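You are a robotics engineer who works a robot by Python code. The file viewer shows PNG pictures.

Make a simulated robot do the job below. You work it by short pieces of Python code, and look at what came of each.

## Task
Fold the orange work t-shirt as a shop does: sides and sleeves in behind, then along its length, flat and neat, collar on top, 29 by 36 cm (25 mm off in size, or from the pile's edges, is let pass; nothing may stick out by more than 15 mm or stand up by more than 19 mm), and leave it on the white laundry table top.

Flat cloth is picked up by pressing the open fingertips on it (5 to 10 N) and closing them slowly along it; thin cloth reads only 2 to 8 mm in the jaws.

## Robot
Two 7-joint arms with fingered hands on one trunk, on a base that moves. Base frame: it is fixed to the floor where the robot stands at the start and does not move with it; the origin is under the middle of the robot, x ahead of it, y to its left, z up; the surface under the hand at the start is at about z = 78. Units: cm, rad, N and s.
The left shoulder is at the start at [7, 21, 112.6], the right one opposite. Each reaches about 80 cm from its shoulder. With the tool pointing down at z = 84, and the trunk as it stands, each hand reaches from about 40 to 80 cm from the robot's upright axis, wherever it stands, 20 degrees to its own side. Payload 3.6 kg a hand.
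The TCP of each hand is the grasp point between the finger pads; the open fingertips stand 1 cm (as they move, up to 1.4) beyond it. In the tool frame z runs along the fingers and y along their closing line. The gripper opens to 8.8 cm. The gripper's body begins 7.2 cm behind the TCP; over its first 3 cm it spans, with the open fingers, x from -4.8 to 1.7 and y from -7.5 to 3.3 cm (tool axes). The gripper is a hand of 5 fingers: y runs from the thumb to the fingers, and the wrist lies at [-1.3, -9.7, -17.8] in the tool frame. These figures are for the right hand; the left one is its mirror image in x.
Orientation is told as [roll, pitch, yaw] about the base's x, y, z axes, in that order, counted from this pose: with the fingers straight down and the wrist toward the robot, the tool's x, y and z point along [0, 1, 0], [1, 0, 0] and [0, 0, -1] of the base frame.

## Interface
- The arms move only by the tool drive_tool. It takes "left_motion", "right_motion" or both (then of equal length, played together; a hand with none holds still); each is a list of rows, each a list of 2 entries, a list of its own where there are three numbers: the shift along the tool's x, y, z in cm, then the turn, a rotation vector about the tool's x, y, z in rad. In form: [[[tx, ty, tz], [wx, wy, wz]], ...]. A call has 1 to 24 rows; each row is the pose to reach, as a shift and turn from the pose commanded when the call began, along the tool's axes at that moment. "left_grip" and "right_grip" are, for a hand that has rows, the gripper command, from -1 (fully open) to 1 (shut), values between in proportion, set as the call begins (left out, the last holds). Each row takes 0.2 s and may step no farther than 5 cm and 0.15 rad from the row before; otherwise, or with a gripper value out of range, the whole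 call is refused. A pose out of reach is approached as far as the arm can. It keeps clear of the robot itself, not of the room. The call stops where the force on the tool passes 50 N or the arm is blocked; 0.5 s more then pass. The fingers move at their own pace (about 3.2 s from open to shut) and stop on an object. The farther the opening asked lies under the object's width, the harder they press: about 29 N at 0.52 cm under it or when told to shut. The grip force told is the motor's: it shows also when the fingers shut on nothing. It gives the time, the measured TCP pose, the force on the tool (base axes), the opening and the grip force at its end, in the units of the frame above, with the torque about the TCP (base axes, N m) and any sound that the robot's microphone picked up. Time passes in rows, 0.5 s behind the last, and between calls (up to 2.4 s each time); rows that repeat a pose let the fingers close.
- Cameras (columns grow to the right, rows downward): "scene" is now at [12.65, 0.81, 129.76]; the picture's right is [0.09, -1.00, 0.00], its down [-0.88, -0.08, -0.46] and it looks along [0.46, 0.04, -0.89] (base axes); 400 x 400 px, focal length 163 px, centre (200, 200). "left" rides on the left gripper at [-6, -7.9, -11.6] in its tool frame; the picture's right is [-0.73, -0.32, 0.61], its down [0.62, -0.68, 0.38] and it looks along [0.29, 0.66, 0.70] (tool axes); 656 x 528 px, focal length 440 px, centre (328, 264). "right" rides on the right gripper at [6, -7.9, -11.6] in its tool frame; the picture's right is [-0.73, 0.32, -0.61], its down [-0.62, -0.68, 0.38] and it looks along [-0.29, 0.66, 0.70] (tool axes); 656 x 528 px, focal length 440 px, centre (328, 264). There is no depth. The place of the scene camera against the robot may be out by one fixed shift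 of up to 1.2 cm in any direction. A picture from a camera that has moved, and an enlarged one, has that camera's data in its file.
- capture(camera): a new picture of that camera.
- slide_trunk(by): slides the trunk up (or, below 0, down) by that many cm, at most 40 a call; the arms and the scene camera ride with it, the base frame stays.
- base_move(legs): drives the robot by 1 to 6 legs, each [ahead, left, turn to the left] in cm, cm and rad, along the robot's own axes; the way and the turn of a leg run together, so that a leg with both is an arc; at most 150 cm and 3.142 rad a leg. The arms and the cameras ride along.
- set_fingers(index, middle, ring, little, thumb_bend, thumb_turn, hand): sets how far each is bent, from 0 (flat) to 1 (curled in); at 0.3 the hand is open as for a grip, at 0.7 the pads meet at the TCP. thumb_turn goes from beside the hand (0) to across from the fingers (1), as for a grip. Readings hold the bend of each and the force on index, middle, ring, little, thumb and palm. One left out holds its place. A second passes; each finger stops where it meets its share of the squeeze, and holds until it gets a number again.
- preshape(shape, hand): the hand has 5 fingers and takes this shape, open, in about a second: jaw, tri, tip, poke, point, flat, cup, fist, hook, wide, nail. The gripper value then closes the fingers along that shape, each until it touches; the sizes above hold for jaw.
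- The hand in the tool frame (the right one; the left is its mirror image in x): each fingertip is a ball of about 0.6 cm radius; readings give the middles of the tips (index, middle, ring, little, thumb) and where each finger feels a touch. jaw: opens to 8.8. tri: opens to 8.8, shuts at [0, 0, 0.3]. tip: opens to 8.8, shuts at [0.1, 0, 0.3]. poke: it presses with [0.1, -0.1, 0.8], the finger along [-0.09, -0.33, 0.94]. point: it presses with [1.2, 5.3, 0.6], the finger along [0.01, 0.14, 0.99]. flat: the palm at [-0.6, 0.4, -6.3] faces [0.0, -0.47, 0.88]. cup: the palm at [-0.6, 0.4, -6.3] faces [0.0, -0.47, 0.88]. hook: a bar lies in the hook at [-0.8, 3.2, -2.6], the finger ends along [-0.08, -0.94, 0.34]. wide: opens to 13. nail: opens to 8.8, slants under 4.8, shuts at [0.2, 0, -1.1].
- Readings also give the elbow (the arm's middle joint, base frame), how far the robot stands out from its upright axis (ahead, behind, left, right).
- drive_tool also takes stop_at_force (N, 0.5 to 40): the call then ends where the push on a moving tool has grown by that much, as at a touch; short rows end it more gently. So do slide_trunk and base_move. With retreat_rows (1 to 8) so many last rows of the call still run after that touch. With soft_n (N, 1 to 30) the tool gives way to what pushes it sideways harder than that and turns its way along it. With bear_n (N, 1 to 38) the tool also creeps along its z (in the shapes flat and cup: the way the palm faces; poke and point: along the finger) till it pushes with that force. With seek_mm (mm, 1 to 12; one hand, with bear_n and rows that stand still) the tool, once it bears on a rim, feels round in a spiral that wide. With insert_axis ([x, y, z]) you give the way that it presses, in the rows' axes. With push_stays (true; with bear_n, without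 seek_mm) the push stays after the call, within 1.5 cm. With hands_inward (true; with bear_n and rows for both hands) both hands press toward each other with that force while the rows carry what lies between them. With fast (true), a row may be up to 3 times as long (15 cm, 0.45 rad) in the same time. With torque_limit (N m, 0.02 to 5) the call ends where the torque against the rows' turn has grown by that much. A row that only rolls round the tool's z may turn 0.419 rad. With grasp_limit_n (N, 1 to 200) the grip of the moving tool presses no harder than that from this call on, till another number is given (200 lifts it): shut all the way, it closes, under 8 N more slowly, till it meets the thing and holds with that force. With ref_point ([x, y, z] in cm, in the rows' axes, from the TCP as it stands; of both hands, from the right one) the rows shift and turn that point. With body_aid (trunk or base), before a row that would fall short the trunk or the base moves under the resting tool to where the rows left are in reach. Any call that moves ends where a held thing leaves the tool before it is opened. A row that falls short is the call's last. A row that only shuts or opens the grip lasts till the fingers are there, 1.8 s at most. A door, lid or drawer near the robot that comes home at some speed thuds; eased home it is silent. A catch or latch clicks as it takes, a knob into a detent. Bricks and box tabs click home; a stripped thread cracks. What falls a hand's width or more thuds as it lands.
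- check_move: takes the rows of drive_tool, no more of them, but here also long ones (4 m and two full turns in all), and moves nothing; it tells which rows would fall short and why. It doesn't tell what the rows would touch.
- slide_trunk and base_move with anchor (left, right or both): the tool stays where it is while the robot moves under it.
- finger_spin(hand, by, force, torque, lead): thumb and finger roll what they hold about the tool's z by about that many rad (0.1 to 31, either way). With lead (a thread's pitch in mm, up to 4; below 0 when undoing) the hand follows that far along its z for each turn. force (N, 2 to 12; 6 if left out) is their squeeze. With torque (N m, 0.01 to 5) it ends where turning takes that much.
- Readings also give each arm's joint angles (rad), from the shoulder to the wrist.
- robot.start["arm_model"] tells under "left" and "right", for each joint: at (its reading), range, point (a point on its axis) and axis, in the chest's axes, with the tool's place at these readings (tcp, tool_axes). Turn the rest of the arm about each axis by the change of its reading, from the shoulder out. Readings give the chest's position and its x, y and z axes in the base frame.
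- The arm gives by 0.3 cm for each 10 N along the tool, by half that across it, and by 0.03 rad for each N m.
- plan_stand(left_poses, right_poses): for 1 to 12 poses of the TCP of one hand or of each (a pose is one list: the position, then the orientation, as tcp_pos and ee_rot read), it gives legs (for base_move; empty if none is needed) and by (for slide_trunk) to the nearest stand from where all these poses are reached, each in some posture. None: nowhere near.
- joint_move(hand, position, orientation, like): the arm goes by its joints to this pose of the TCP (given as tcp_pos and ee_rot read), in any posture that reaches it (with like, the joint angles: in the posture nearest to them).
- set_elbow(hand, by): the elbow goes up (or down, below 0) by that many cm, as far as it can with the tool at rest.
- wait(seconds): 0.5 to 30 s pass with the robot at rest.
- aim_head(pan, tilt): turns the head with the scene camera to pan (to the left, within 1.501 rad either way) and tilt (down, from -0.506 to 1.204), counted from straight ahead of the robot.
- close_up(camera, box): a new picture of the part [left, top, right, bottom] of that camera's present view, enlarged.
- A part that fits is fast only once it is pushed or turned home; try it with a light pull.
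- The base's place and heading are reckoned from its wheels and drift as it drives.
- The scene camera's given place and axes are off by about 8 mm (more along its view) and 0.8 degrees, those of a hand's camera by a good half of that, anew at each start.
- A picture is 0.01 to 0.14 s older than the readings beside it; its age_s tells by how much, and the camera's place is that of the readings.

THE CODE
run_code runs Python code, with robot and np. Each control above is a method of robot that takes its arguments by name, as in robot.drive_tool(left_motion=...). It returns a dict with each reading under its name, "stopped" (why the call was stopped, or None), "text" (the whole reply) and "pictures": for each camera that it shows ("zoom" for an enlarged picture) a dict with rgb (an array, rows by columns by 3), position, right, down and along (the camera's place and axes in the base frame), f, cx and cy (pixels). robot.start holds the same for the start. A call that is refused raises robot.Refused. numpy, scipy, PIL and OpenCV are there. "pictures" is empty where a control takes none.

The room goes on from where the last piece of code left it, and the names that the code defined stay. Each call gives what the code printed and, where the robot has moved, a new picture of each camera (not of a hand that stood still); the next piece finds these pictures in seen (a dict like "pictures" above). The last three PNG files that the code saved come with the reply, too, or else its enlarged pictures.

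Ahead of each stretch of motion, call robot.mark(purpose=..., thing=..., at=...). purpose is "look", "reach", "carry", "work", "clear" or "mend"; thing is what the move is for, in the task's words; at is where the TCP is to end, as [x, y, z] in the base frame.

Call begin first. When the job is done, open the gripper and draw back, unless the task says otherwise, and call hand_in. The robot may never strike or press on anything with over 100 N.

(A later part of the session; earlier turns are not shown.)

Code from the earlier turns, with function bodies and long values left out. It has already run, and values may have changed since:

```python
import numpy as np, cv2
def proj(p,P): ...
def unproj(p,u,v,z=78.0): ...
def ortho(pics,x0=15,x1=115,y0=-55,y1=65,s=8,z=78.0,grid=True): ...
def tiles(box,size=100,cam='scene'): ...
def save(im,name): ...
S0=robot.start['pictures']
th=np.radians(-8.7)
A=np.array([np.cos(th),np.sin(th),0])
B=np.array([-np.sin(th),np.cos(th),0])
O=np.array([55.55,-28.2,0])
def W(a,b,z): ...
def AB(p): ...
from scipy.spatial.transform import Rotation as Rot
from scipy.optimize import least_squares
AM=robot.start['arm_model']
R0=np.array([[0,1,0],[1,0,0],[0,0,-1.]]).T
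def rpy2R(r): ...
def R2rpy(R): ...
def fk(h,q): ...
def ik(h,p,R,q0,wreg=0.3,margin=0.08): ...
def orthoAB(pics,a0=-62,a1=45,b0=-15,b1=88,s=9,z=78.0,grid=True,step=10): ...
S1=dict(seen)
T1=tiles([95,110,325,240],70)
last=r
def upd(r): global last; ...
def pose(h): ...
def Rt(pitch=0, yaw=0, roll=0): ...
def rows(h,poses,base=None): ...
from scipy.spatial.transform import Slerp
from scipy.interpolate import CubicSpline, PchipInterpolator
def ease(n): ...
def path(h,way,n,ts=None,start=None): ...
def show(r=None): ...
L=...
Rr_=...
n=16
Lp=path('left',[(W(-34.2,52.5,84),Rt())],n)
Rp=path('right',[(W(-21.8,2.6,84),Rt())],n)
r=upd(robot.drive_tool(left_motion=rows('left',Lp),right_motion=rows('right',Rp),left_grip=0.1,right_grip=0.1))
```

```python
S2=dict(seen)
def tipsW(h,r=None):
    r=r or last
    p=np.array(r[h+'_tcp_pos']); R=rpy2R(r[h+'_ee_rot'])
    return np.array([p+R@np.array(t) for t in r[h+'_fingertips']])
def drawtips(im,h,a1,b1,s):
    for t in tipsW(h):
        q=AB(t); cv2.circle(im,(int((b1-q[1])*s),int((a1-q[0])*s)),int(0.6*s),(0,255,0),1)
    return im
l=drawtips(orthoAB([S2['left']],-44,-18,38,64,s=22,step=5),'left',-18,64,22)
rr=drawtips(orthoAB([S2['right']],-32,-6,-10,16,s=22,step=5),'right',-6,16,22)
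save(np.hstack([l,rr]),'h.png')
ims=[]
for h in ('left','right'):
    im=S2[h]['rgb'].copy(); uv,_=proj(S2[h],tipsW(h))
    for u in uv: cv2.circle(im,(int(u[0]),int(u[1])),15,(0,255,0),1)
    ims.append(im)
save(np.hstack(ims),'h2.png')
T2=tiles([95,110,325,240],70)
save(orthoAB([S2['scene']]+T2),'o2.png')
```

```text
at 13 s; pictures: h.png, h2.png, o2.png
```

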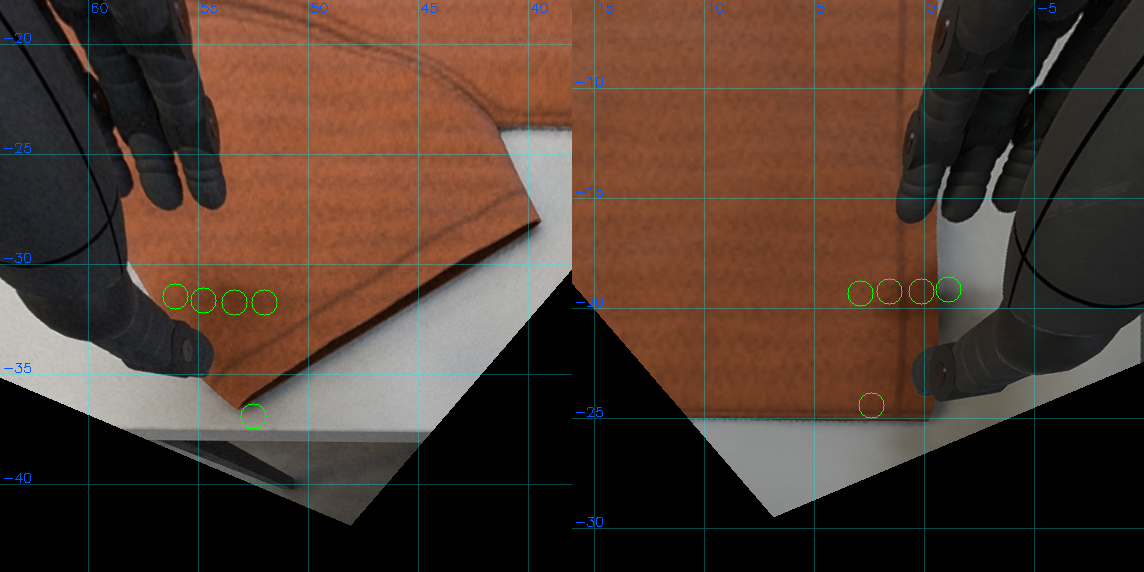

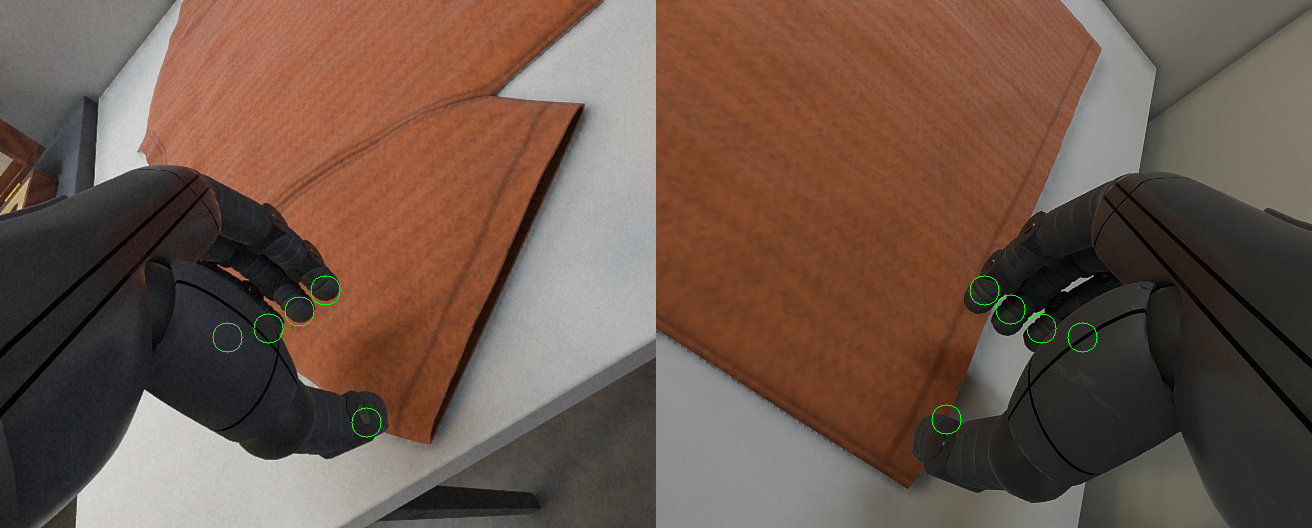

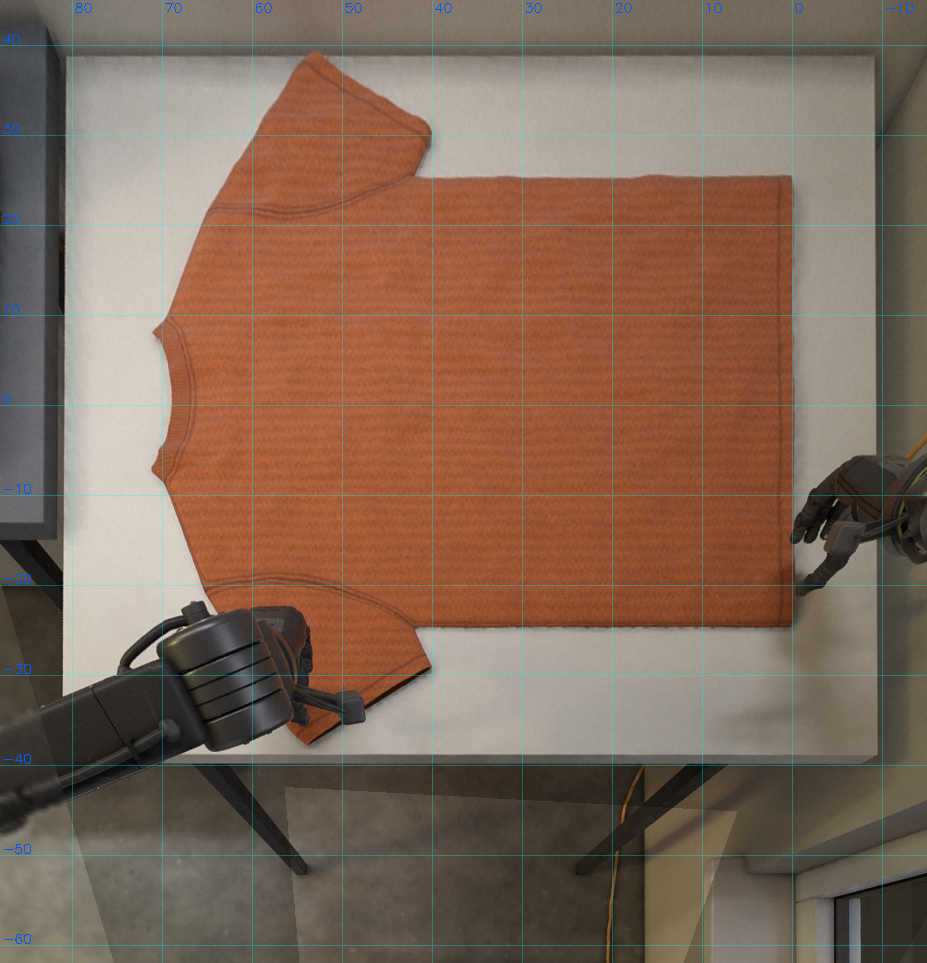

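```python
def fromAB(p,c,rw,a1=45,b1=88,s=9):
    return proj(p,W(a1-rw/s,b1-c/s,78.0))[0]
def from0(p,c,rw): return proj(p,np.array([115-rw/8,65-c/8,78.]))[0]
obs=[]  # (cam, pic, stand, name, uv, sigma_px)
for nm,(c,rw) in dict(FL=(66.5,56.5),FR=(874.5,56),NL=(63,754),NR=(877,754),fh=(791.5,175.5),nh=(791,627),na=(414,627),nsl=(431,666),nsu=(309,743),cf=(152.5,332),cn=(151.5,468),fa=(414,177)).items():
    obs.append(('scene',S1['scene'],1,nm,fromAB(S1['scene'],c,rw),0.3))
for nm,(c,rw) in dict(cf=(161,331),cn=(159,468),fa=(422,179),na=(420,628),nsl=(437,669)).items(): obs.append(('right',S1['right'],1,nm,fromAB(S1['right'],c,rw),1.2))
for nm,(c,rw) in dict(FL=(77,45),NL=(70,739),cf=(163,320),cn=(161,459)).items(): obs.append(('left',S1['left'],1,nm,fromAB(S1['left'],c,rw),1.2))
for nm,uv in dict(nh=(253,488),fh=(445,49),FR=(500,68)).items(): obs.append(('right',S2['right'],1,nm,np.array(uv,float),1.5))
for nm,uv in dict(nsu=(430,443),nsl=(584,104),na=(497,96),cf=(138,151),FL=(98,97)).items(): obs.append(('left',S2['left'],1,nm,np.array(uv,float),1.5))
for nm,(c,rw) in dict(FL=(155,74),FR=(866,181),NL=(56.5,689),fh=(776,276),nh=(715,675),fa=(444,226),na=(382,624),nsl=(391,662),nsu=(272,714),cf=(192,328),cn=(172,450)).items():
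    obs.append(('scene',S0['scene'],0,nm,from0(S0['scene'],c,rw),0.35))
for nm,uv in dict(cf=(316,165),cn=(344,265)).items(): obs.append(('left',S0['left'],0,nm,np.array(uv,float),1.5))
for nm,uv in dict(fa=(236,128)).items(): obs.append(('right',S0['right'],0,nm,np.array(uv,float),1.5))
tipobs=[('left',S2['left'],tipsW('left')[0],(324,285)),('left',S2['left'],tipsW('left')[1],(299,307)),('right',S2['right'],tipsW('right')[0],(323,297)),('right',S2['right'],tipsW('right')[1],(350,320))]
names=sorted({o[3] for o in obs}); cams=['scene','left','right']
def corr(p,c):
    M=np.array([p['right'],p['down'],p['along']]).T
    M2=M@Rot.from_rotvec(c[3:]).as_matrix()
    q=dict(p); q['position']=p['position']+M@c[:3]; q['right'],q['down'],q['along']=M2.T
    return q
x0=np.concatenate([np.zeros(18),[78.],np.zeros(3)]+[np.r_[unproj([o for o in obs if o[3]==n][0][1],*[o for o in obs if o[3]==n][0][4])[:2],0] for n in names])
def res(x):
    C={c:x[6*i:6*i+6] for i,c in enumerate(cams)}; zt=x[18]; od=x[19:22]; F={n:x[22+3*i:25+3*i] for i,n in enumerate(names)}
    e=[]
    for cam,p,st,nm,uv,sg in obs:
        P=np.r_[F[nm][:2],zt+(0 if nm[0].isupper() else 0.3)+F[nm][2]]
        if st==0: P=Rot.from_euler('z',od[2]).apply(P)+np.r_[od[:2],0]
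        e+=list((proj(corr(p,C[cam]),P)[0]-uv)/sg)
    for cam,p,P,uv in tipobs: e+=list((proj(corr(p,C[cam]),P)[0]-uv)/3)
    for c in cams:
        k=1 if c=='scene' else 0.55
        e+=list(C[c][:3]/(0.7*k))+list(C[c][3:]/(0.009*k))
    e+=[(zt-78)/0.6]+list(od/[0.5,0.5,0.01])+[F[n][2]/(0.01 if n[0].isupper() else 0.2) for n in names]
    return np.array(e)
s=least_squares(res,x0); x=s.x
CAL={c:x[6*i:6*i+6] for i,c in enumerate(cams)}
print({c:(v[:3],np.degrees(v[3:])) for c,v in CAL.items()},'z',x[18],'odo',x[19:22],'rms',np.sqrt(np.mean(s.fun**2)))
for i,n in enumerate(names): print(n,AB(np.r_[x[22+3*i:24+3*i],x[24+3*i]]))
```

```text
{'scene': (array([ 0.44, -0.05,  0.8 ]), array([0.36, 0.2 , 0.57])), 'left': (array([ 0.01,  0.14, -0.51]), array([-0.04,  0.06, -0.07])), 'right': (array([ 0.13, -0.27,  0.33]), array([0.04, 0.28, 0.13]))} z 78.02718605536754 odo [-0.31  0.17  0.  ] rms 0.4385164000704191
FL [40.15 79.31 -0.  ]
FR [ 38.89 -10.4   -0.  ]
NL [-37.62  80.17   0.  ]
NR [-38.71  -9.54   0.  ]
cf [ 8.85 69.78 -0.06]
cn [-6.45 70.   -0.01]
fa [25.86 40.72 -0.07]
fh [25.14 -0.8   0.05]
na [-24.27  41.2   -0.11]
nh [-24.7   -0.14  -0.04]
nsl [-28.73  39.43   0.19]
nsu [-37.08  53.     0.11]
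at 13 s; pictures: none, as the robot has not moved
```

```python
O=W(0.22,-0.47,0); th=np.radians(-9.45); A=np.array([np.cos(th),np.sin(th),0]); B=np.array([-np.sin(th),np.cos(th),0])
for i,n in enumerate(names): print(n,AB(np.r_[x[22+3*i:24+3*i],x[24+3*i]]))
def C(p,cam): return corr(p,CAL[cam])
def chk(L=None,Rr=None):
    kw={}
    if L: kw['left_motion']=rows('left',L)
    if Rr: kw['right_motion']=rows('right',Rr)
    t=robot.check_move(**kw)['text']
    print([l for l in t.split('\n') if 'fingertips' not in l] or 'ok')
show()
for pit,yw in [(-0.3,0),(-0.5,0),(-0.3,-0.3),(0,-0.4)]:
    L=[(W(-34,53,79),Rt()),(W(-53,53,82),Rt(pit,yw)),(W(-48,53,93),Rt(pit,yw)),(W(-33,53,99),Rt(0.0)),(W(-20,53,90),Rt(0.3)),(W(-15,53,81),Rt(0.3))]
    Rr_=[(W(-22,3,79),Rt()),(W(-41,3,82),Rt(pit)),(W(-38,3,85),Rt(pit)),(W(-33,3,87),Rt(0.)),(W(-29,3,84),Rt(0.3)),(W(-27,3,81),Rt(0.5))]
    print(pit,yw); chk(L,Rr_)
```

```text
FL [38.88 80.29 -0.  ]
FR [38.8  -9.42 -0.  ]
NL [-38.89  80.14   0.  ]
NR [-38.81  -9.58   0.  ]
cf [ 7.71 70.36 -0.06]
cn [-7.6  70.37 -0.01]
fa [25.1  41.53 -0.07]
fh [24.92 -0.01  0.05]
na [-25.04  41.34  -0.11]
nh [-24.93   0.    -0.04]
nsl [-29.47  39.51   0.19]
nsu [-37.99  52.98   0.11]
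t 13.0 stopped: None base [-80.74  41.39] 0.007 chest z 121.64
left ab [-35.14  52.44  84.18] rpy [0.   0.   0.01] F [-0.08 -0.12 -0.2 ] w 3.93 g 0.1 ff [0.0, 0.0, 0.0, 0.1, 0.0, 0.0] elbow [-57.53  80.14 102.5 ]
   q [0.677, 0.689, -1.227, 2.049, 0.248, -1.403, 1.258] tips [[-0.45, 2.47, 0.28], [0.92, 2.47, 0.27], [2.32, 2.59, -0.02], [3.6, 2.75, -0.96], [0.03, -2.72, 0.19]]
right ab [-22.14   2.63  84.1 ] rpy [ 0.   -0.    0.01] F [-0.31  0.05  0.4 ] w 3.96 g 0.1 ff [0.0, 0.1, 0.0, 0.0, 0.0, 0.0] elbow [-55.28  -4.13 119.1 ]
   q [1.518, 1.021, -2.168, 1.386, -2.051, 0.372, -2.316] tips [[0.44, 2.56, 0.37], [-0.86, 2.61, 0.27], [-2.34, 2.64, 0.05], [-3.56, 2.73, -1.0], [-0.04, -2.57, 0.13]]
["left joints allow a turn about the tool's z of: [3.84, 0.0]", "right joints allow a turn about the tool's z of: [2.094, 0.0]"]
-0.3 0
['left hand would fall short: row 3, 4, 5, 6 (row 3: joint 4, 6 at its end (1 is at the shoulder); short by 7.0 cm and 0.0 rad; another posture of the arm reaches the last pose; with body_aid the robot looks for a place from which the rows are in reach)']
-0.5 0
['left hand would fall short: row 3, 4, 5, 6 (row 3: joint 4 at its end (1 is at the shoulder); short by 4.1 cm and 0.0 rad; another posture of the arm reaches the last pose; with body_aid the robot looks for a place from which the rows are in reach)']
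-0.3 -0.3
['left hand would fall short: row 3, 4 (row 3: joint 4 at its end (1 is at the shoulder); short by 8.2 cm and 0.0 rad; another posture of the arm reaches the last pose; with body_aid the robot looks for a place from which the rows are in reach)']
0 -0.4
['left hand would fall short: row 3, 4 (row 3: joint 4 at its end (1 is at the shoulder); short by 9.2 cm and 0.0 rad; another posture of the arm reaches the last pose; with body_aid the robot looks for a place from which the rows are in reach)']
at 13 s; pictures: scene
```

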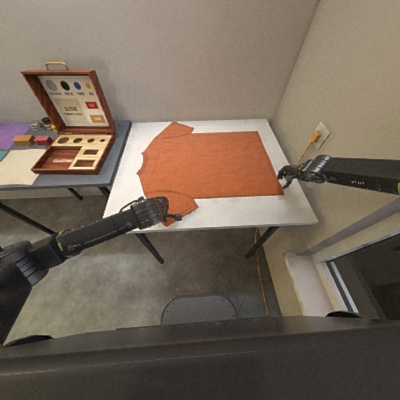

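```python
robot.mark(purpose='reach',thing='near sleeve and near hem corner of the t-shirt',at=list(W(-34,53.2,79)))
n=4
Lp=path('left',[(W(-34.0,53.2,79.7),Rt())],n)
Rp=path('right',[(W(-21.5,2.8,79.7),Rt())],n)
r=upd(robot.drive_tool(left_motion=rows('left',Lp),right_motion=rows('right',Rp)))
show()
Z=[[0,0,0],[0,0,0]]
r=upd(robot.drive_tool(left_motion=[Z]*5,right_motion=[Z]*5,bear_n=6))
show()
```

```text
t 14.2 stopped: None base [-80.74  41.39] 0.007 chest z 121.54
left ab [-34.07  53.24  79.65] rpy [-0.  0.  0.] F [-0.36 -0.26 -0.3 ] w 3.93 g 0.0 ff [0.1, 0.0, 0.0, 0.0, 0.1, 0.1] elbow [-58.    79.86 101.7 ]
   q [0.649, 0.679, -1.269, 1.911, 0.201, -1.257, 1.264] tips [[-0.45, 2.47, 0.28], [0.92, 2.47, 0.27], [2.32, 2.59, -0.02], [3.6, 2.75, -0.96], [0.03, -2.72, 0.19]]
right ab [-21.52   2.85  79.7 ] rpy [0. 0. 0.] F [-0.9   0.56  0.3 ] w 3.96 g 0.0 ff [0.0, 0.0, 0.0, 0.0, 0.0, 0.1] elbow [-53.64  -2.34 116.4 ]
   q [1.391, 0.93, -2.143, 1.244, -2.086, 0.29, -2.262] tips [[0.44, 2.56, 0.37], [-0.86, 2.61, 0.27], [-2.34, 2.64, 0.05], [-3.56, 2.73, -1.0], [-0.04, -2.57, 0.13]]
["left joints allow a turn about the tool's z of: [3.665, -0.175]", "right joints allow a turn about the tool's z of: [1.92, 0.0]"]
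t 15.4 stopped: None base [-80.74  41.39] 0.007 chest z 121.57
left ab [-34.05  53.2   79.13] rpy [ 0. -0.  0.] F [0.18 0.13 6.9 ] w 3.96 g 0.0 ff [0.0, 0.0, 0.0, 0.1, 0.1, 0.0] elbow [-58.18  79.73 101.4 ]
   q [0.641, 0.67, -1.271, 1.892, 0.185, -1.241, 1.267] tips [[-0.45, 2.47, 0.28], [0.92, 2.47, 0.27], [2.32, 2.59, -0.02], [3.6, 2.75, -0.96], [0.03, -2.72, 0.19]]
right ab [-21.54   2.86  79.08] rpy [ 0. -0.  0.] F [-0.   -0.61  5.3 ] w 3.99 g 0.2 ff [0.1, 0.1, 0.0, 0.0, 0.0, 0.0] elbow [-53.48  -2.11 115.9 ]
   q [1.367, 0.916, -2.135, 1.218, -2.1, 0.276, -2.25] tips [[0.44, 2.56, 0.37], [-0.86, 2.61, 0.27], [-2.34, 2.64, 0.05], [-3.56, 2.73, -1.0], [-0.04, -2.57, 0.13]]
["left joints allow a turn about the tool's z of: [1.047, -0.175]", "right joints allow a turn about the tool's z of: [1.92, 0.0]"]
at 15 s; pictures: scene, right, left
```

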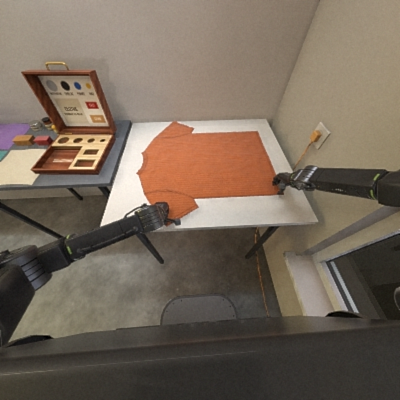

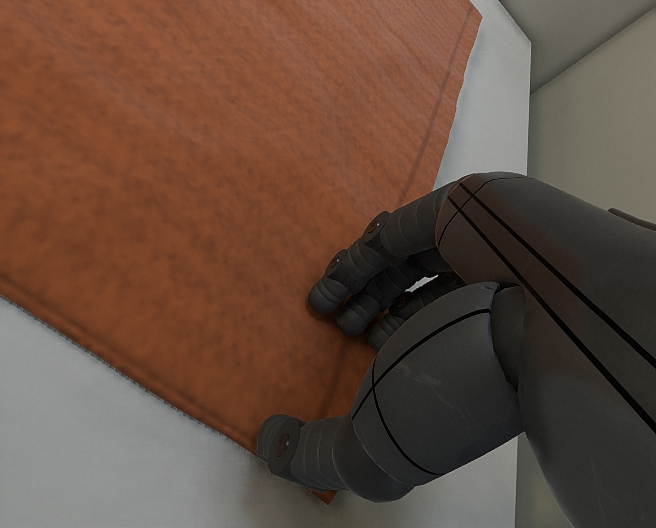

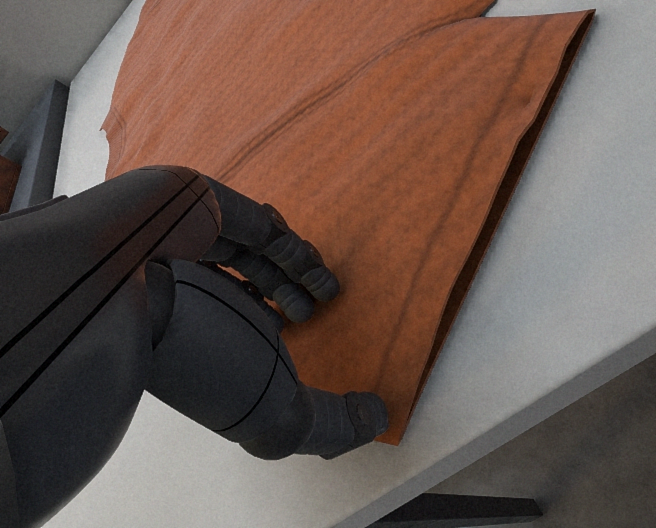

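```python
robot.mark(purpose='work',thing='pinch the near edge of the t-shirt',at=list(W(-34,53.2,79.1)))
r=upd(robot.drive_tool(left_motion=[Z]*9,right_motion=[Z]*9,bear_n=6,left_grip=1,right_grip=1))
show()
```

```text
t 19.6 stopped: None base [-80.74  41.39] 0.007 chest z 121.55
left ab [-34.04  53.15  79.29] rpy [-0. -0.  0.] F [ 0.26 -0.97  6.2 ] w 0.0 g 29.2 ff [0.1, 0.1, 0.1, 0.0, 0.0, 0.0] elbow [-58.08  79.74 101.5 ]
   q [0.642, 0.672, -1.267, 1.895, 0.192, -1.244, 1.264] tips [[-0.57, 0.42, 0.38], [0.98, 0.51, 0.33], [2.28, -0.23, 0.09], [3.59, -0.02, -0.96], [0.07, -0.46, 0.29]]
right ab [-21.61   2.87  79.18] rpy [ 0. -0.  0.] F [-1.68 -0.28  5.6 ] w 0.0 g 28.9 ff [0.0, 0.0, 0.0, 0.1, 0.0, 0.2] elbow [-53.48  -2.11 115.9 ]
   q [1.37, 0.92, -2.136, 1.225, -2.096, 0.281, -2.253] tips [[0.64, 0.54, 0.3], [-0.66, 0.25, 0.43], [-2.28, -0.06, -0.02], [-3.65, -0.01, -0.96], [0.12, -0.51, 0.44]]
["left joints allow a turn about the tool's z of: [1.047, -0.175]", "right joints allow a turn about the tool's z of: [1.92, 0.0]"]
at 20 s; pictures: scene, right, left
```

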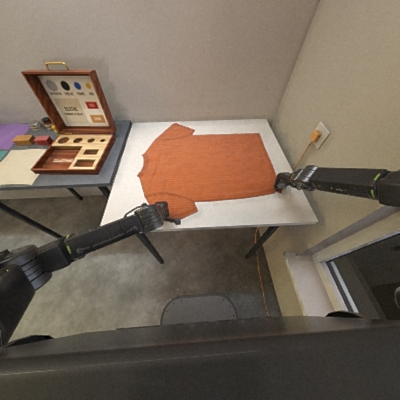

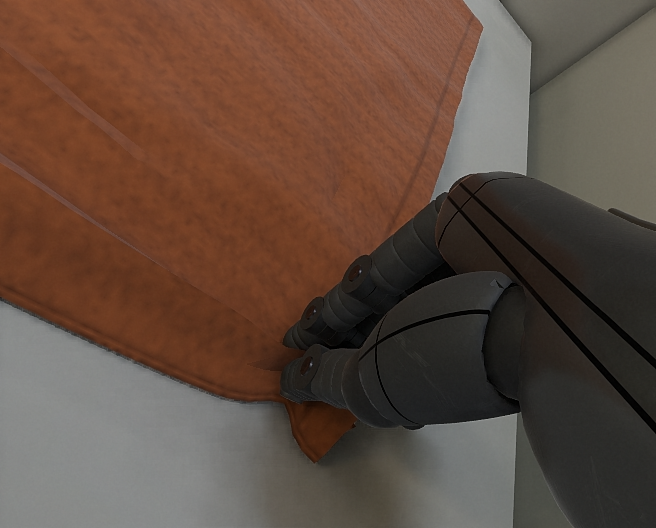

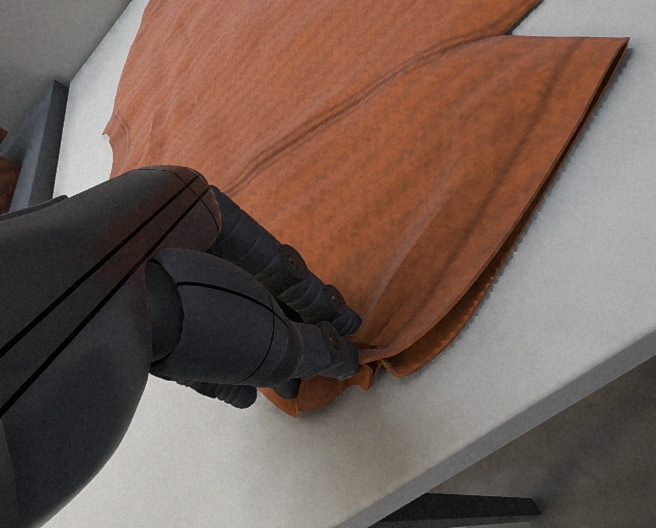

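```python
robot.mark(purpose='work',thing='draw the t-shirt nearer by its near edge',at=list(W(-40,53.2,82)))
n=8
Lp=path('left',[(W(-35,53.2,81),Rt(-0.08)),(W(-40,53.2,82),Rt(-0.3))],n)
Rp=path('right',[(W(-22.5,2.85,81),Rt(-0.08)),(W(-27.5,2.85,82),Rt(-0.3))],n)
r=upd(robot.drive_tool(left_motion=rows('left',Lp),right_motion=rows('right',Rp)))
show()
def top(box=[95,110,325,260],size=80,**kw):
    T=[robot.capture(camera='scene')['pictures']['scene']]+tiles(box,size)
    T=[C(p,'scene') for p in T]
    return T
T=top(); save(orthoAB(T,z=78.3),'o.png')
```

```text
t 21.8 stopped: None base [-80.74  41.39] 0.007 chest z 121.61
left ab [-40.03  53.24  81.8 ] rpy [ 0.  -0.3 -0. ] F [-0.02 -0.51  0.  ] w 0.0 g 29.1 ff [0.0, 0.0, 0.1, 0.0, 0.0, 0.0] elbow [-63.44  82.1  100.3 ]
   q [0.442, 0.773, -1.344, 2.169, -0.351, -1.335, 1.475] tips [[-0.62, 0.48, 0.43], [0.99, 0.56, 0.46], [2.28, -0.23, 0.09], [3.59, -0.02, -0.96], [0.07, -0.26, 0.31]]
right ab [-27.48   2.85  81.74] rpy [-0.   -0.29 -0.  ] F [ 0.44 -0.23 -0.1 ] w 0.0 g 28.9 ff [0.1, 0.0, 0.1, 0.1, 0.0, 0.0] elbow [-68.37  -5.81 106.6 ]
   q [0.162, 1.089, -0.59, 1.658, -2.843, 0.457, -2.231] tips [[0.64, 0.54, 0.3], [-0.66, 0.25, 0.43], [-2.28, -0.06, -0.02], [-3.65, -0.01, -0.96], [0.12, -0.51, 0.44]]
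["left joints allow a turn about the tool's z of: [1.745, -0.873]", "right joints allow a turn about the tool's z of: [0.175, -0.349]"]
at 22 s; pictures: scene, right, left, o.png
```

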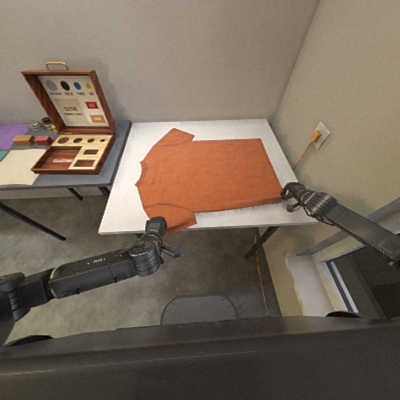

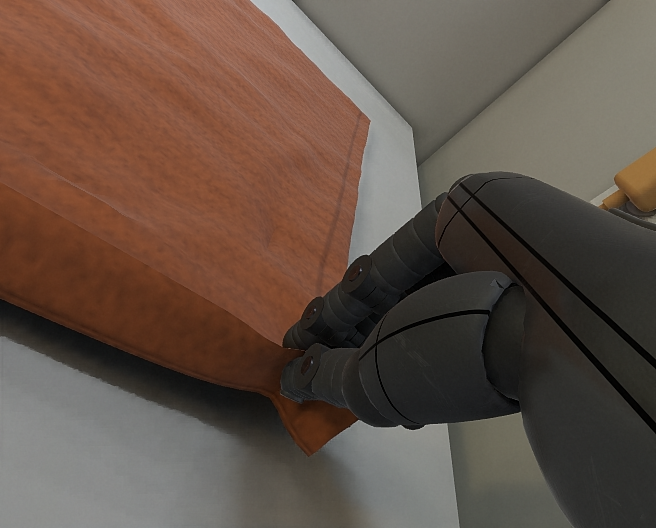

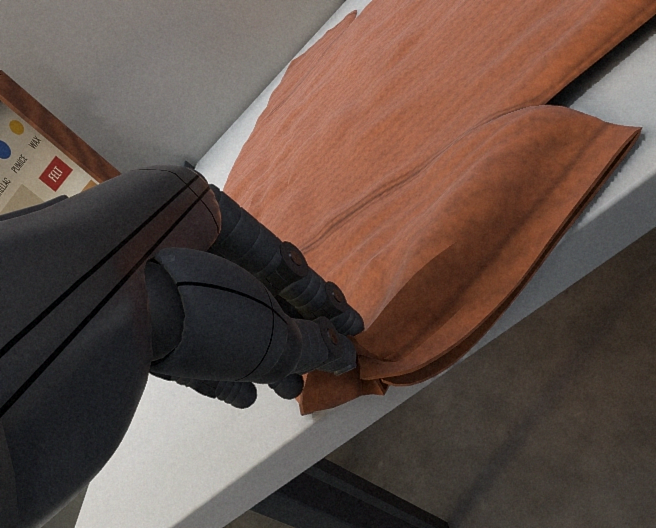

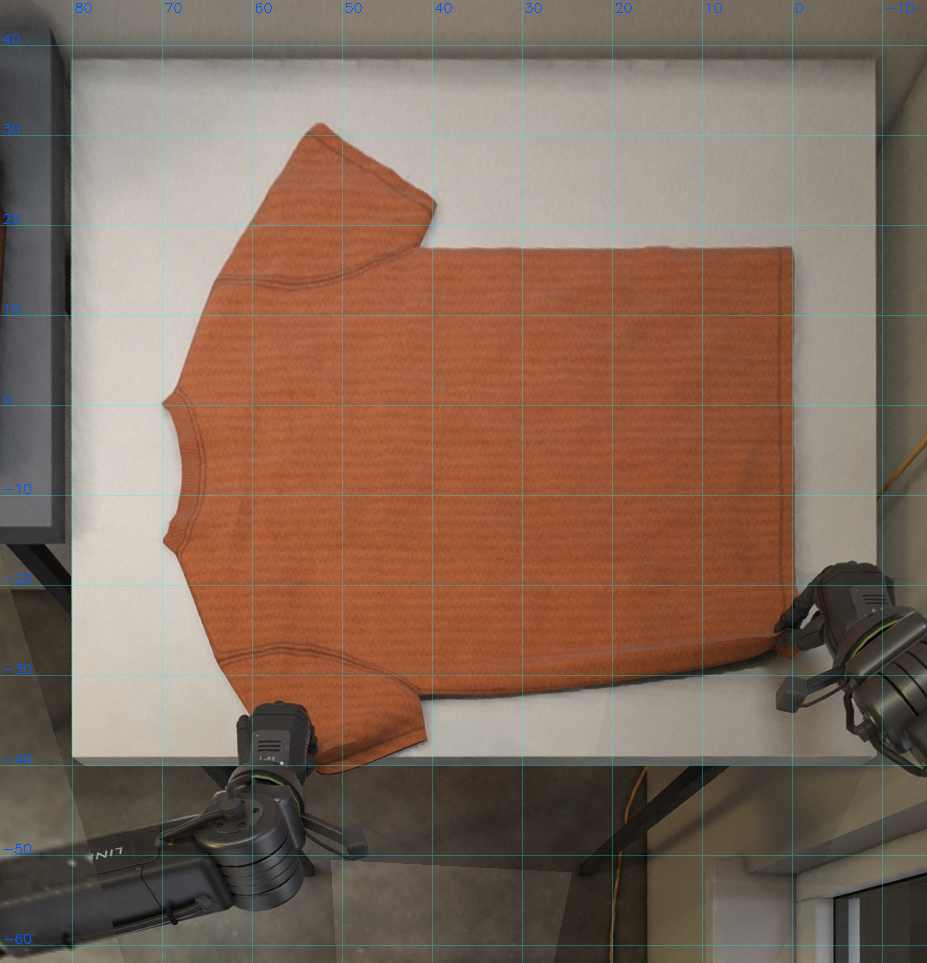

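```python
robot.mark(purpose='work',thing='draw the t-shirt nearer by its near edge',at=list(W(-50.5,53.2,81.8)))
r=upd(robot.base_move(legs=[[-10.5,0,0]]))
show()
T=top([95,105,325,240]); save(orthoAB(T,z=78.3),'o.png')
```

```text
t 23.8 stopped: None base [-91.64  41.93] 0.007 chest z 121.61
left ab [-50.74  53.05  81.78] rpy [ 0.  -0.3 -0. ] F [ 0.16 -0.38  0.  ] w 0.0 g 28.6 ff [0.0, 0.1, 0.1, 0.0, 0.0, 0.0] elbow [-74.16  81.93 100.3 ]
   q [0.443, 0.773, -1.344, 2.169, -0.349, -1.335, 1.473] tips [[-0.62, 0.48, 0.43], [0.99, 0.56, 0.46], [2.28, -0.23, 0.09], [3.59, -0.02, -0.96], [0.07, -0.26, 0.31]]
right ab [-38.28   2.65  81.67] rpy [ 0.   -0.29 -0.01] F [0.1  0.62 0.7 ] w 0.0 g 28.7 ff [0.0, 0.0, 0.0, 0.1, 0.0, 0.0] elbow [-79.3  -5.9 106.5]
   q [0.159, 1.086, -0.586, 1.658, -2.854, 0.454, -2.227] tips [[0.64, 0.54, 0.3], [-0.66, 0.25, 0.43], [-2.28, -0.06, -0.02], [-3.65, -0.01, -0.96], [0.12, -0.51, 0.44]]
at 24 s; pictures: scene, right, left, o.png
```

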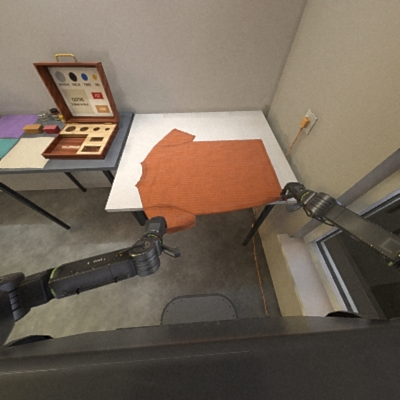

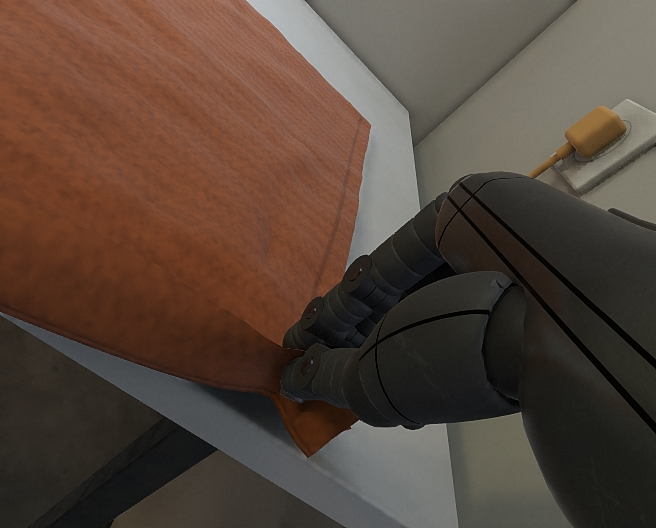

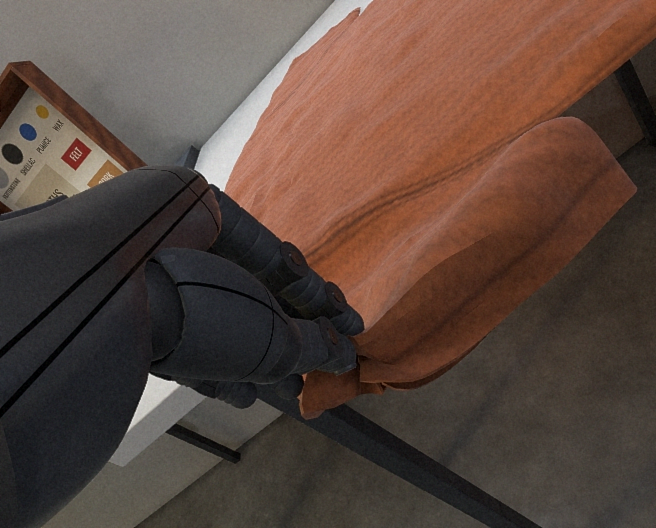

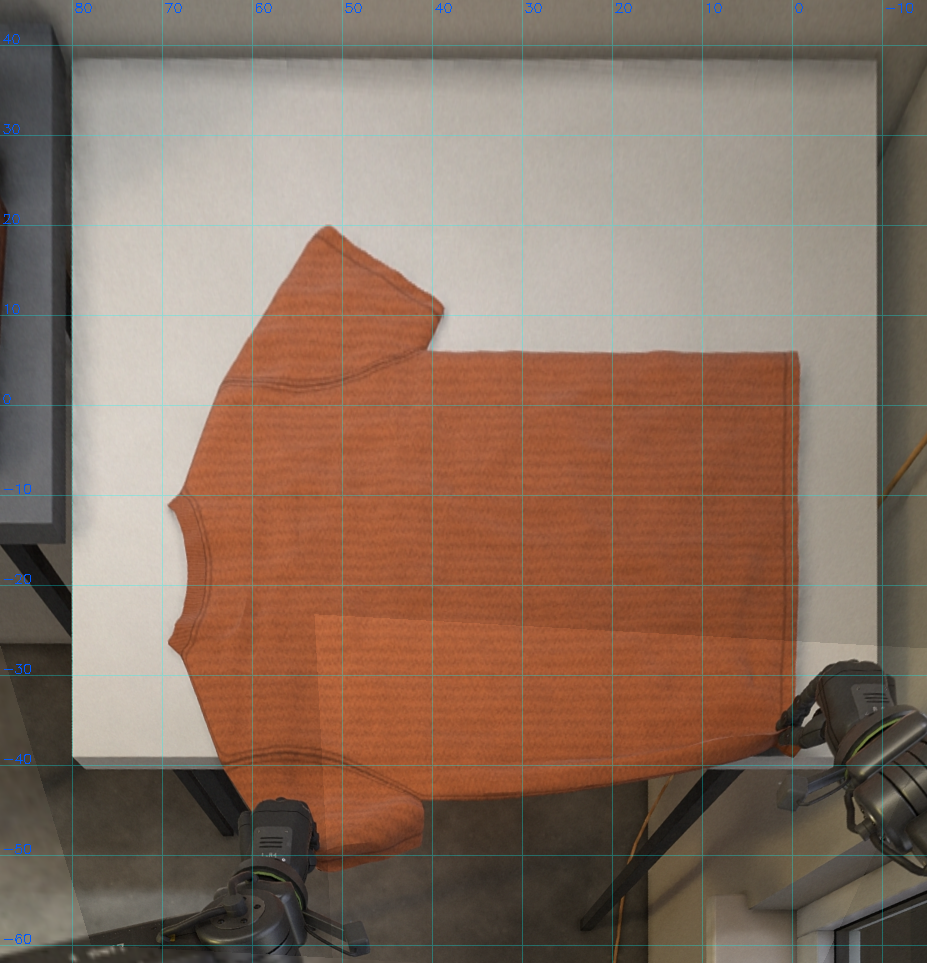

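```python
af=-33.4
def arc(phis,Rl,b,z0,pit,sgn=1,kz=1.0,af=af):
    return [(W(af-sgn*Rl*np.cos(p),b,z0+kz*Rl*np.sin(p)),Rt(q)) for p,q in zip(phis,pit)]
n=10; t=ease(n)
phL=np.radians(10+80*t); phR=np.radians(30+60*t); pit=-0.3+0.4*t
Lp=arc(phL,17.4,53.1,78.8,pit); Rp=arc(phR,5.5,2.5,79.0,pit,kz=1.1)
chk(Lp,Rp)
robot.mark(purpose='work',thing='fold the near side and sleeve of the t-shirt in',at=list(Lp[-1][0]))
r=upd(robot.drive_tool(left_motion=rows('left',Lp),right_motion=rows('right',Rp)))
show()
```

```text
["left hand would fall short: row 5, 6, 7, 8, 9, 10 (row 5: the arm would meet the robot's body; short by 2.9 cm and 0.052 rad; another posture of the arm reaches the last pose; with body_aid the robot looks for a place from which the rows are in reach)"]
t 25.9 stopped: None base [-91.66  41.94] 0.007 chest z 121.58
left ab [-46.74  53.    90.07] rpy [ 0.   -0.15 -0.  ] F [ 0.1  -0.59 -0.6 ] w 0.0 g 28.5 ff [0.0, 0.0, 0.0, 0.1, 0.0, 0.1] elbow [-84.07  56.87  91.3 ]
   q [-0.073, -0.164, -0.223, 2.253, -0.272, -1.415, 0.058] tips [[-0.62, 0.48, 0.43], [0.99, 0.56, 0.46], [2.28, -0.23, 0.09], [3.59, -0.02, -0.96], [0.07, -0.26, 0.31]]
right ab [-36.25   2.49  84.25] rpy [ 0.  -0.1 -0. ] F [-0.26  0.36 -0.1 ] w 0.0 g 28.7 ff [0.0, 0.0, 0.1, 0.0, 0.0, 0.1] elbow [-75.11  -6.12 108.9 ]
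   q [0.49, 1.114, -0.799, 1.592, -2.393, 0.66, -2.545] tips [[0.64, 0.54, 0.3], [-0.66, 0.25, 0.43], [-2.28, -0.06, -0.02], [-3.65, -0.01, -0.96], [0.12, -0.51, 0.44]]
["left hand out of reach, approached as far as the arm can: row 5 (row 5: the arm would meet the robot's body; short by 2.9 cm and 0.052 rad)", "left joints allow a turn about the tool's z of: [0.0, 0.0]", "right joints allow a turn about the tool's z of: [1.047, -0.175]"]
at 26 s; pictures: scene, right, left
```

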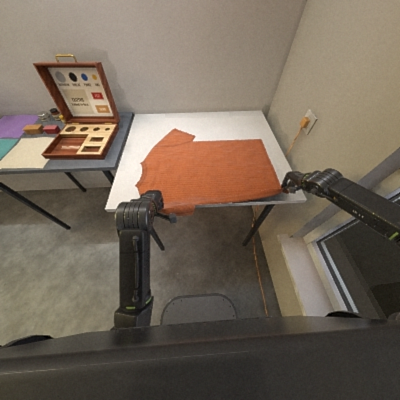

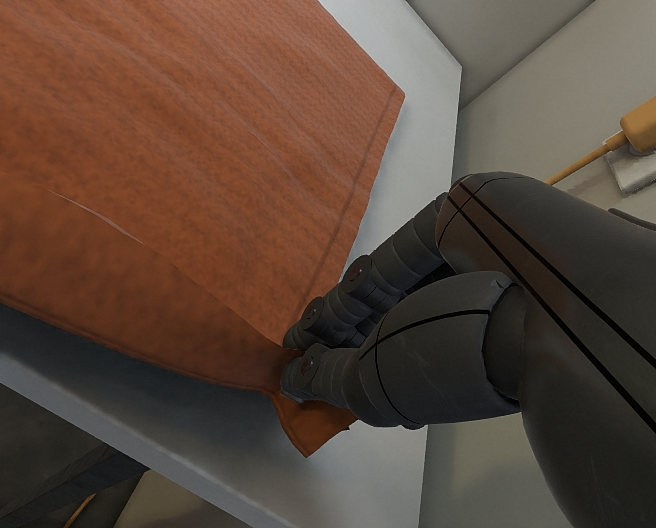

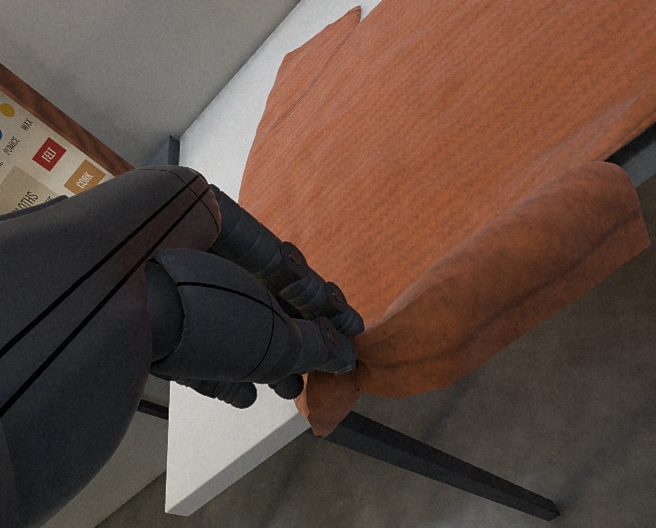

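```python
def tochest(p,R,base=None,cz=None):
    cp=np.array(last['chest position'],float); Rc=np.array(last['chest axes']).T
    if base is not None:
        cp=W(base[0]+0.25,base[1],cp[2]); Rc=Rot.from_euler('z',th+base[2]).as_matrix()
    if cz is not None: cp[2]=cz
    return Rc.T@(p-cp),Rc.T@R,cp,Rc
def swivel(h,pts):
    S=pts[1];E=pts[3];Wr=pts[5]; n=(Wr-S)/np.linalg.norm(Wr-S)
    d=np.array([0,0,-1.]); d-=n*(d@n); d/=np.linalg.norm(d); o=np.cross(n,d)*(1 if h=='left' else -1)
    return np.arctan2((E-S)@o,(E-S)@d)
def iksw(h,p,R,sw,q0,lim=False):
    def f(q):
        P,RR,pts=fk(h,q)
        return np.concatenate([P-p,30*Rot.from_matrix(RR@R.T).as_rotvec(),[10*((swivel(h,pts)-sw+np.pi)%(2*np.pi)-np.pi)]])
    s=least_squares(f,q0,method='lm',max_nfev=200); return s.x,np.linalg.norm(s.fun)
def swmap(h,pw,Rw,base=None,cz=None,q0=None,sws=range(0,141,20)):
    p,R,cp,Rc=tochest(pw,Rw,base,cz); rg=np.array(AM[h]['range']); out=[]
    q=np.array(q0 if q0 is not None else last[h+'_joint angles'])
    for sw in sws:
        q2,e=iksw(h,p,R,np.radians(sw),q)
        if e<0.3: q=q2
        m=np.minimum(q2-rg[:,0],rg[:,1]-q2)
        out.append('%3d:%s'%(sw,'  far   ' if e>0.3 else 'j%d %5.2f'%(m.argmin()+1,m.min())))
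    return ' '.join(out)
print(np.degrees(swivel('left',fk('left',last['left_joint angles'])[2])),np.degrees(swivel('right',fk('right',last['right_joint angles'])[2])))
for base,cz,yw in [(None,None,0),(None,None,-0.4),(None,128,0),((-75,42,0),None,0),((-75,42,0),None,-0.4),((-75,42,0),128,0)]:
    print(base,cz,yw)
    for a_,z_,pt in [(-46.7,90,-0.15),(-40,95,-0.15),(-33.4,96,-0.1),(-33.4,96,0.1),(-23,92,0.2),(-16.5,80.5,0.4)]:
        print('  ',a_,z_,pt,swmap('left',W(a_,53,z_),Rt(pt,yw),base,cz))
```

```text
-11.458879882306414 83.43074183092912
None None 0
   -46.7 90 -0.15   0:j6 -0.03  20:j6 -0.08  40:j6 -0.10  60:j6 -0.08  80:j6 -0.02 100:j6  0.07 120:j6  0.17 140:j3 -0.06
   -40 95 -0.15   0:j6 -0.15  20:j6 -0.18  40:j6 -0.15  60:j6 -0.08  80:j6  0.04 100:j6  0.18 120:j3  0.28 140:j3 -0.01
   -33.4 96 -0.1   0:j6 -0.14  20:j6 -0.14  40:j6 -0.10  60:j6  0.00  80:j6  0.15 100:j6  0.32 120:j3  0.34 140:j3  0.03
   -33.4 96 0.1   0:j6 -0.31  20:j6 -0.30  40:j6 -0.22  60:j6 -0.09  80:j6  0.10 100:j6  0.31 120:j3  0.37 140:j3  0.05
   -23 92 0.2   0:j6  0.05  20:j6  0.06  40:j6  0.11  60:j6  0.20  80:j6  0.31 100:j6  0.44 120:j3  0.44 140:j3  0.10
   -16.5 80.5 0.4   0:  far     20:  far     40:  far     60:  far     80:  far    100:  far    120:  far    140:  far   
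None None -0.4
   -46.7 90 -0.15   0:j6 -0.03  20:j6  0.05  40:j6  0.15  60:j6  0.27  80:j4  0.28 100:j4  0.28 120:j3  0.16 140:j3 -0.13
   -40 95 -0.15   0:j6 -0.15  20:j6 -0.07  40:j6  0.06  60:j6  0.22  80:j6  0.40 100:j4  0.45 120:j3  0.23 140:j3 -0.08
   -33.4 96 -0.1   0:j6 -0.14  20:j6 -0.05  40:j6  0.08  60:j6  0.25  80:j6  0.44 100:j6  0.65 120:j3  0.31 140:j3 -0.02
   -33.4 96 0.1   0:j6 -0.31  20:j6 -0.24  40:j6 -0.10  60:j6  0.07  80:j6  0.29 100:j6  0.52 120:j3  0.35 140:j3  0.02
   -23 92 0.2   0:j6  0.08  20:j6  0.11  40:j6  0.18  60:j6  0.28  80:j6  0.39 100:j6  0.52 120:j3  0.44 140:j3  0.10
   -16.5 80.5 0.4   0:  far     20:  far     40:  far     60:  far     80:  far    100:  far    120:  far    140:  far   
None 128 0
   -46.7 90 -0.15   0:j6  0.20  20:j6  0.14  40:j6  0.10  60:j6  0.09  80:j6  0.10 100:j6  0.13 120:j3  0.17 140:j3 -0.09
   -40 95 -0.15   0:j6  0.06  20:j6  0.03  40:j6  0.03  60:j6  0.07  80:j6  0.14 100:j6  0.24 120:j3  0.25 140:j3 -0.03
   -33.4 96 -0.1   0:j6  0.05  20:j6  0.04  40:j6  0.07  60:j6  0.14  80:j6  0.25 100:j6  0.39 120:j3  0.32 140:j3  0.01
   -33.4 96 0.1   0:j6 -0.14  20:j6 -0.13  40:j6 -0.07  60:j6  0.05  80:j6  0.21 100:j6  0.40 120:j3  0.35 140:j3  0.03
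   -23 92 0.2   0:j6  0.26  20:j6  0.27  40:j6  0.31  60:j6  0.37  80:j6  0.46 100:j2  0.55 120:j3  0.43 140:j3  0.09
   -16.5 80.5 0.4   0:  far     20:  far     40:  far     60:  far     80:  far    100:  far    120:  far    140:  far   
(-75, 42, 0) None 0
   -46.7 90 -0.15   0:j4 -0.15  20:j6 -0.22  40:j6 -0.36  60:j6 -0.46  80:j6 -0.51 100:j6 -0.50 120:j6 -0.42 140:j6 -0.30
   -40 95 -0.15   0:j6 -0.28  20:j6 -0.38  40:j6 -0.43  60:j6 -0.43  80:j6 -0.38 100:j6 -0.28 120:j6 -0.15 140:j4 -0.12
   -33.4 96 -0.1   0:j6 -0.36  20:j6 -0.41  40:j6 -0.40  60:j6 -0.33  80:j6 -0.21 100:j6 -0.05 120:j4  0.08 140:j3 -0.01
   -33.4 96 0.1   0:j6 -0.60  20:j6 -0.61  40:j6 -0.53  60:j6 -0.38  80:j6 -0.18 100:j6  0.05 120:j4  0.18 140:j3  0.01
   -23 92 0.2   0:j6 -0.41  20:j6 -0.40  40:j6 -0.31  60:j6 -0.16  80:j6  0.03 100:j6  0.26 120:j3  0.33 140:j3  0.02
   -16.5 80.5 0.4   0:j6 -0.07  20:j6 -0.05  40:j6  0.02  60:j6  0.13  80:j6  0.27 100:j6  0.44 120:j3  0.39 140:j3  0.06
(-75, 42, 0) None -0.4
   -46.7 90 -0.15   0:j4 -0.18  20:j4 -0.18  40:j4 -0.18  60:j4 -0.18  80:j4 -0.18 100:j4 -0.18 120:j4 -0.18 140:j3 -0.24
   -40 95 -0.15   0:j6 -0.23  20:j6 -0.17  40:j4 -0.13  60:j4 -0.13  80:j4 -0.13 100:j4 -0.13 120:j4 -0.13 140:j3 -0.17
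   -33.4 96 -0.1   0:j6 -0.35  20:j6 -0.27  40:j6 -0.15  60:j6  0.01  80:j4  0.09 100:j4  0.09 120:j4  0.09 140:j3 -0.12
   -33.4 96 0.1   0:j6 -0.59  20:j6 -0.51  40:j6 -0.36  60:j6 -0.16  80:j6  0.07 100:j4  0.19 120:j4  0.19 140:j3 -0.06
   -23 92 0.2   0:j6 -0.40  20:j6 -0.33  40:j6 -0.20  60:j6 -0.02  80:j6  0.20 100:j6  0.44 120:j3  0.32 140:j3  0.00
   -16.5 80.5 0.4   0:j6 -0.06  20:j6 -0.02  40:j6  0.06  60:j6  0.18  80:j6  0.33 100:j6  0.50 120:j3  0.39 140:j3  0.06
(-75, 42, 0) 128 0
   -46.7 90 -0.15   0:j4  0.04  20:j6  0.01  40:j6 -0.15  60:j6 -0.28  80:j6 -0.37 100:j6 -0.41 120:j6 -0.38 140:j6 -0.30
   -40 95 -0.15   0:j6  0.01  20:j6 -0.10  40:j6 -0.18  60:j6 -0.24  80:j6 -0.25 100:j6 -0.23 120:j6 -0.16 140:j3 -0.11
   -33.4 96 -0.1   0:j6 -0.10  20:j6 -0.16  40:j6 -0.18  60:j6 -0.16  80:j6 -0.10 100:j6 -0.00 120:j6  0.11 140:j3 -0.06
   -33.4 96 0.1   0:j6 -0.35  20:j6 -0.37  40:j6 -0.33  60:j6 -0.22  80:j6 -0.07 100:j6  0.11 120:j3  0.22 140:j3 -0.04
   -23 92 0.2   0:j6 -0.22  20:j6 -0.21  40:j6 -0.14  60:j6 -0.02  80:j6  0.15 100:j6  0.35 120:j3  0.31 140:j3  0.01
   -16.5 80.5 0.4   0:j6  0.16  20:j6  0.18  40:j6  0.23  60:j6  0.31  80:j6  0.42 100:j6  0.55 120:j3  0.39 140:j3  0.05
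at 26 s; pictures: none, as the robot has not moved
```

```python
def ok(L=None,Rr=None):
    kw={}
    if L: kw['left_motion']=rows('left',L)
    if Rr: kw['right_motion']=rows('right',Rr)
    t=[l for l in robot.check_move(**kw)['text'].split('\n') if 'fingertips' not in l and l.strip()]
    bad=any('short' in l for l in t)
    if t: print(t)
    return not bad
def go(L=None,Rr=None,check=True,**kw):
    if check and not ok(L,Rr): raise RuntimeError('check failed; nothing moved')
    if L: kw['left_motion']=rows('left',L)
    if Rr: kw['right_motion']=rows('right',Rr)
    return upd(robot.drive_tool(**kw))
for a_,z_,pt,yw in [(-44,92.5,-0.42,0),(-44,92.5,-0.42,-0.15),(-42,94,-0.42,-0.15),(-40,95,-0.42,-0.15),(-33.4,96,-0.35,-0.15)]:
    print(a_,z_,pt,yw,swmap('left',W(a_,53,z_),Rt(pt,yw)))
    print(ok(path('left',[(W(a_,53,z_),Rt(pt,yw))],5)))
```

```text
-44 92.5 -0.42 0   0:j4  0.26  20:j6  0.18  40:j6  0.10  60:j6  0.03  80:j6 -0.02 100:j6 -0.03 120:j6 -0.02 140:j3 -0.07
['every row is in reach']
True
-44 92.5 -0.42 -0.15   0:j4  0.25  20:j4  0.25  40:j4  0.25  60:j6  0.22  80:j6  0.19 100:j6  0.17 120:j6  0.15 140:j3 -0.11
['every row is in reach']
True
-42 94 -0.42 -0.15   0:j6  0.26  20:j6  0.24  40:j6  0.23  60:j6  0.22  80:j6  0.21 100:j6  0.21 120:j3  0.18 140:j3 -0.09
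['every row is in reach']
True
-40 95 -0.42 -0.15   0:j6  0.23  20:j6  0.22  40:j6  0.22  60:j6  0.23  80:j6  0.24 100:j6  0.26 120:j3  0.20 140:j3 -0.08
['every row is in reach']
True
-33.4 96 -0.35 -0.15   0:j6  0.16  20:j6  0.18  40:j6  0.22  60:j6  0.28  80:j6  0.35 100:j6  0.44 120:j3  0.28 140:j3 -0.03
['every row is in reach']
True
at 27 s; pictures: scene
```

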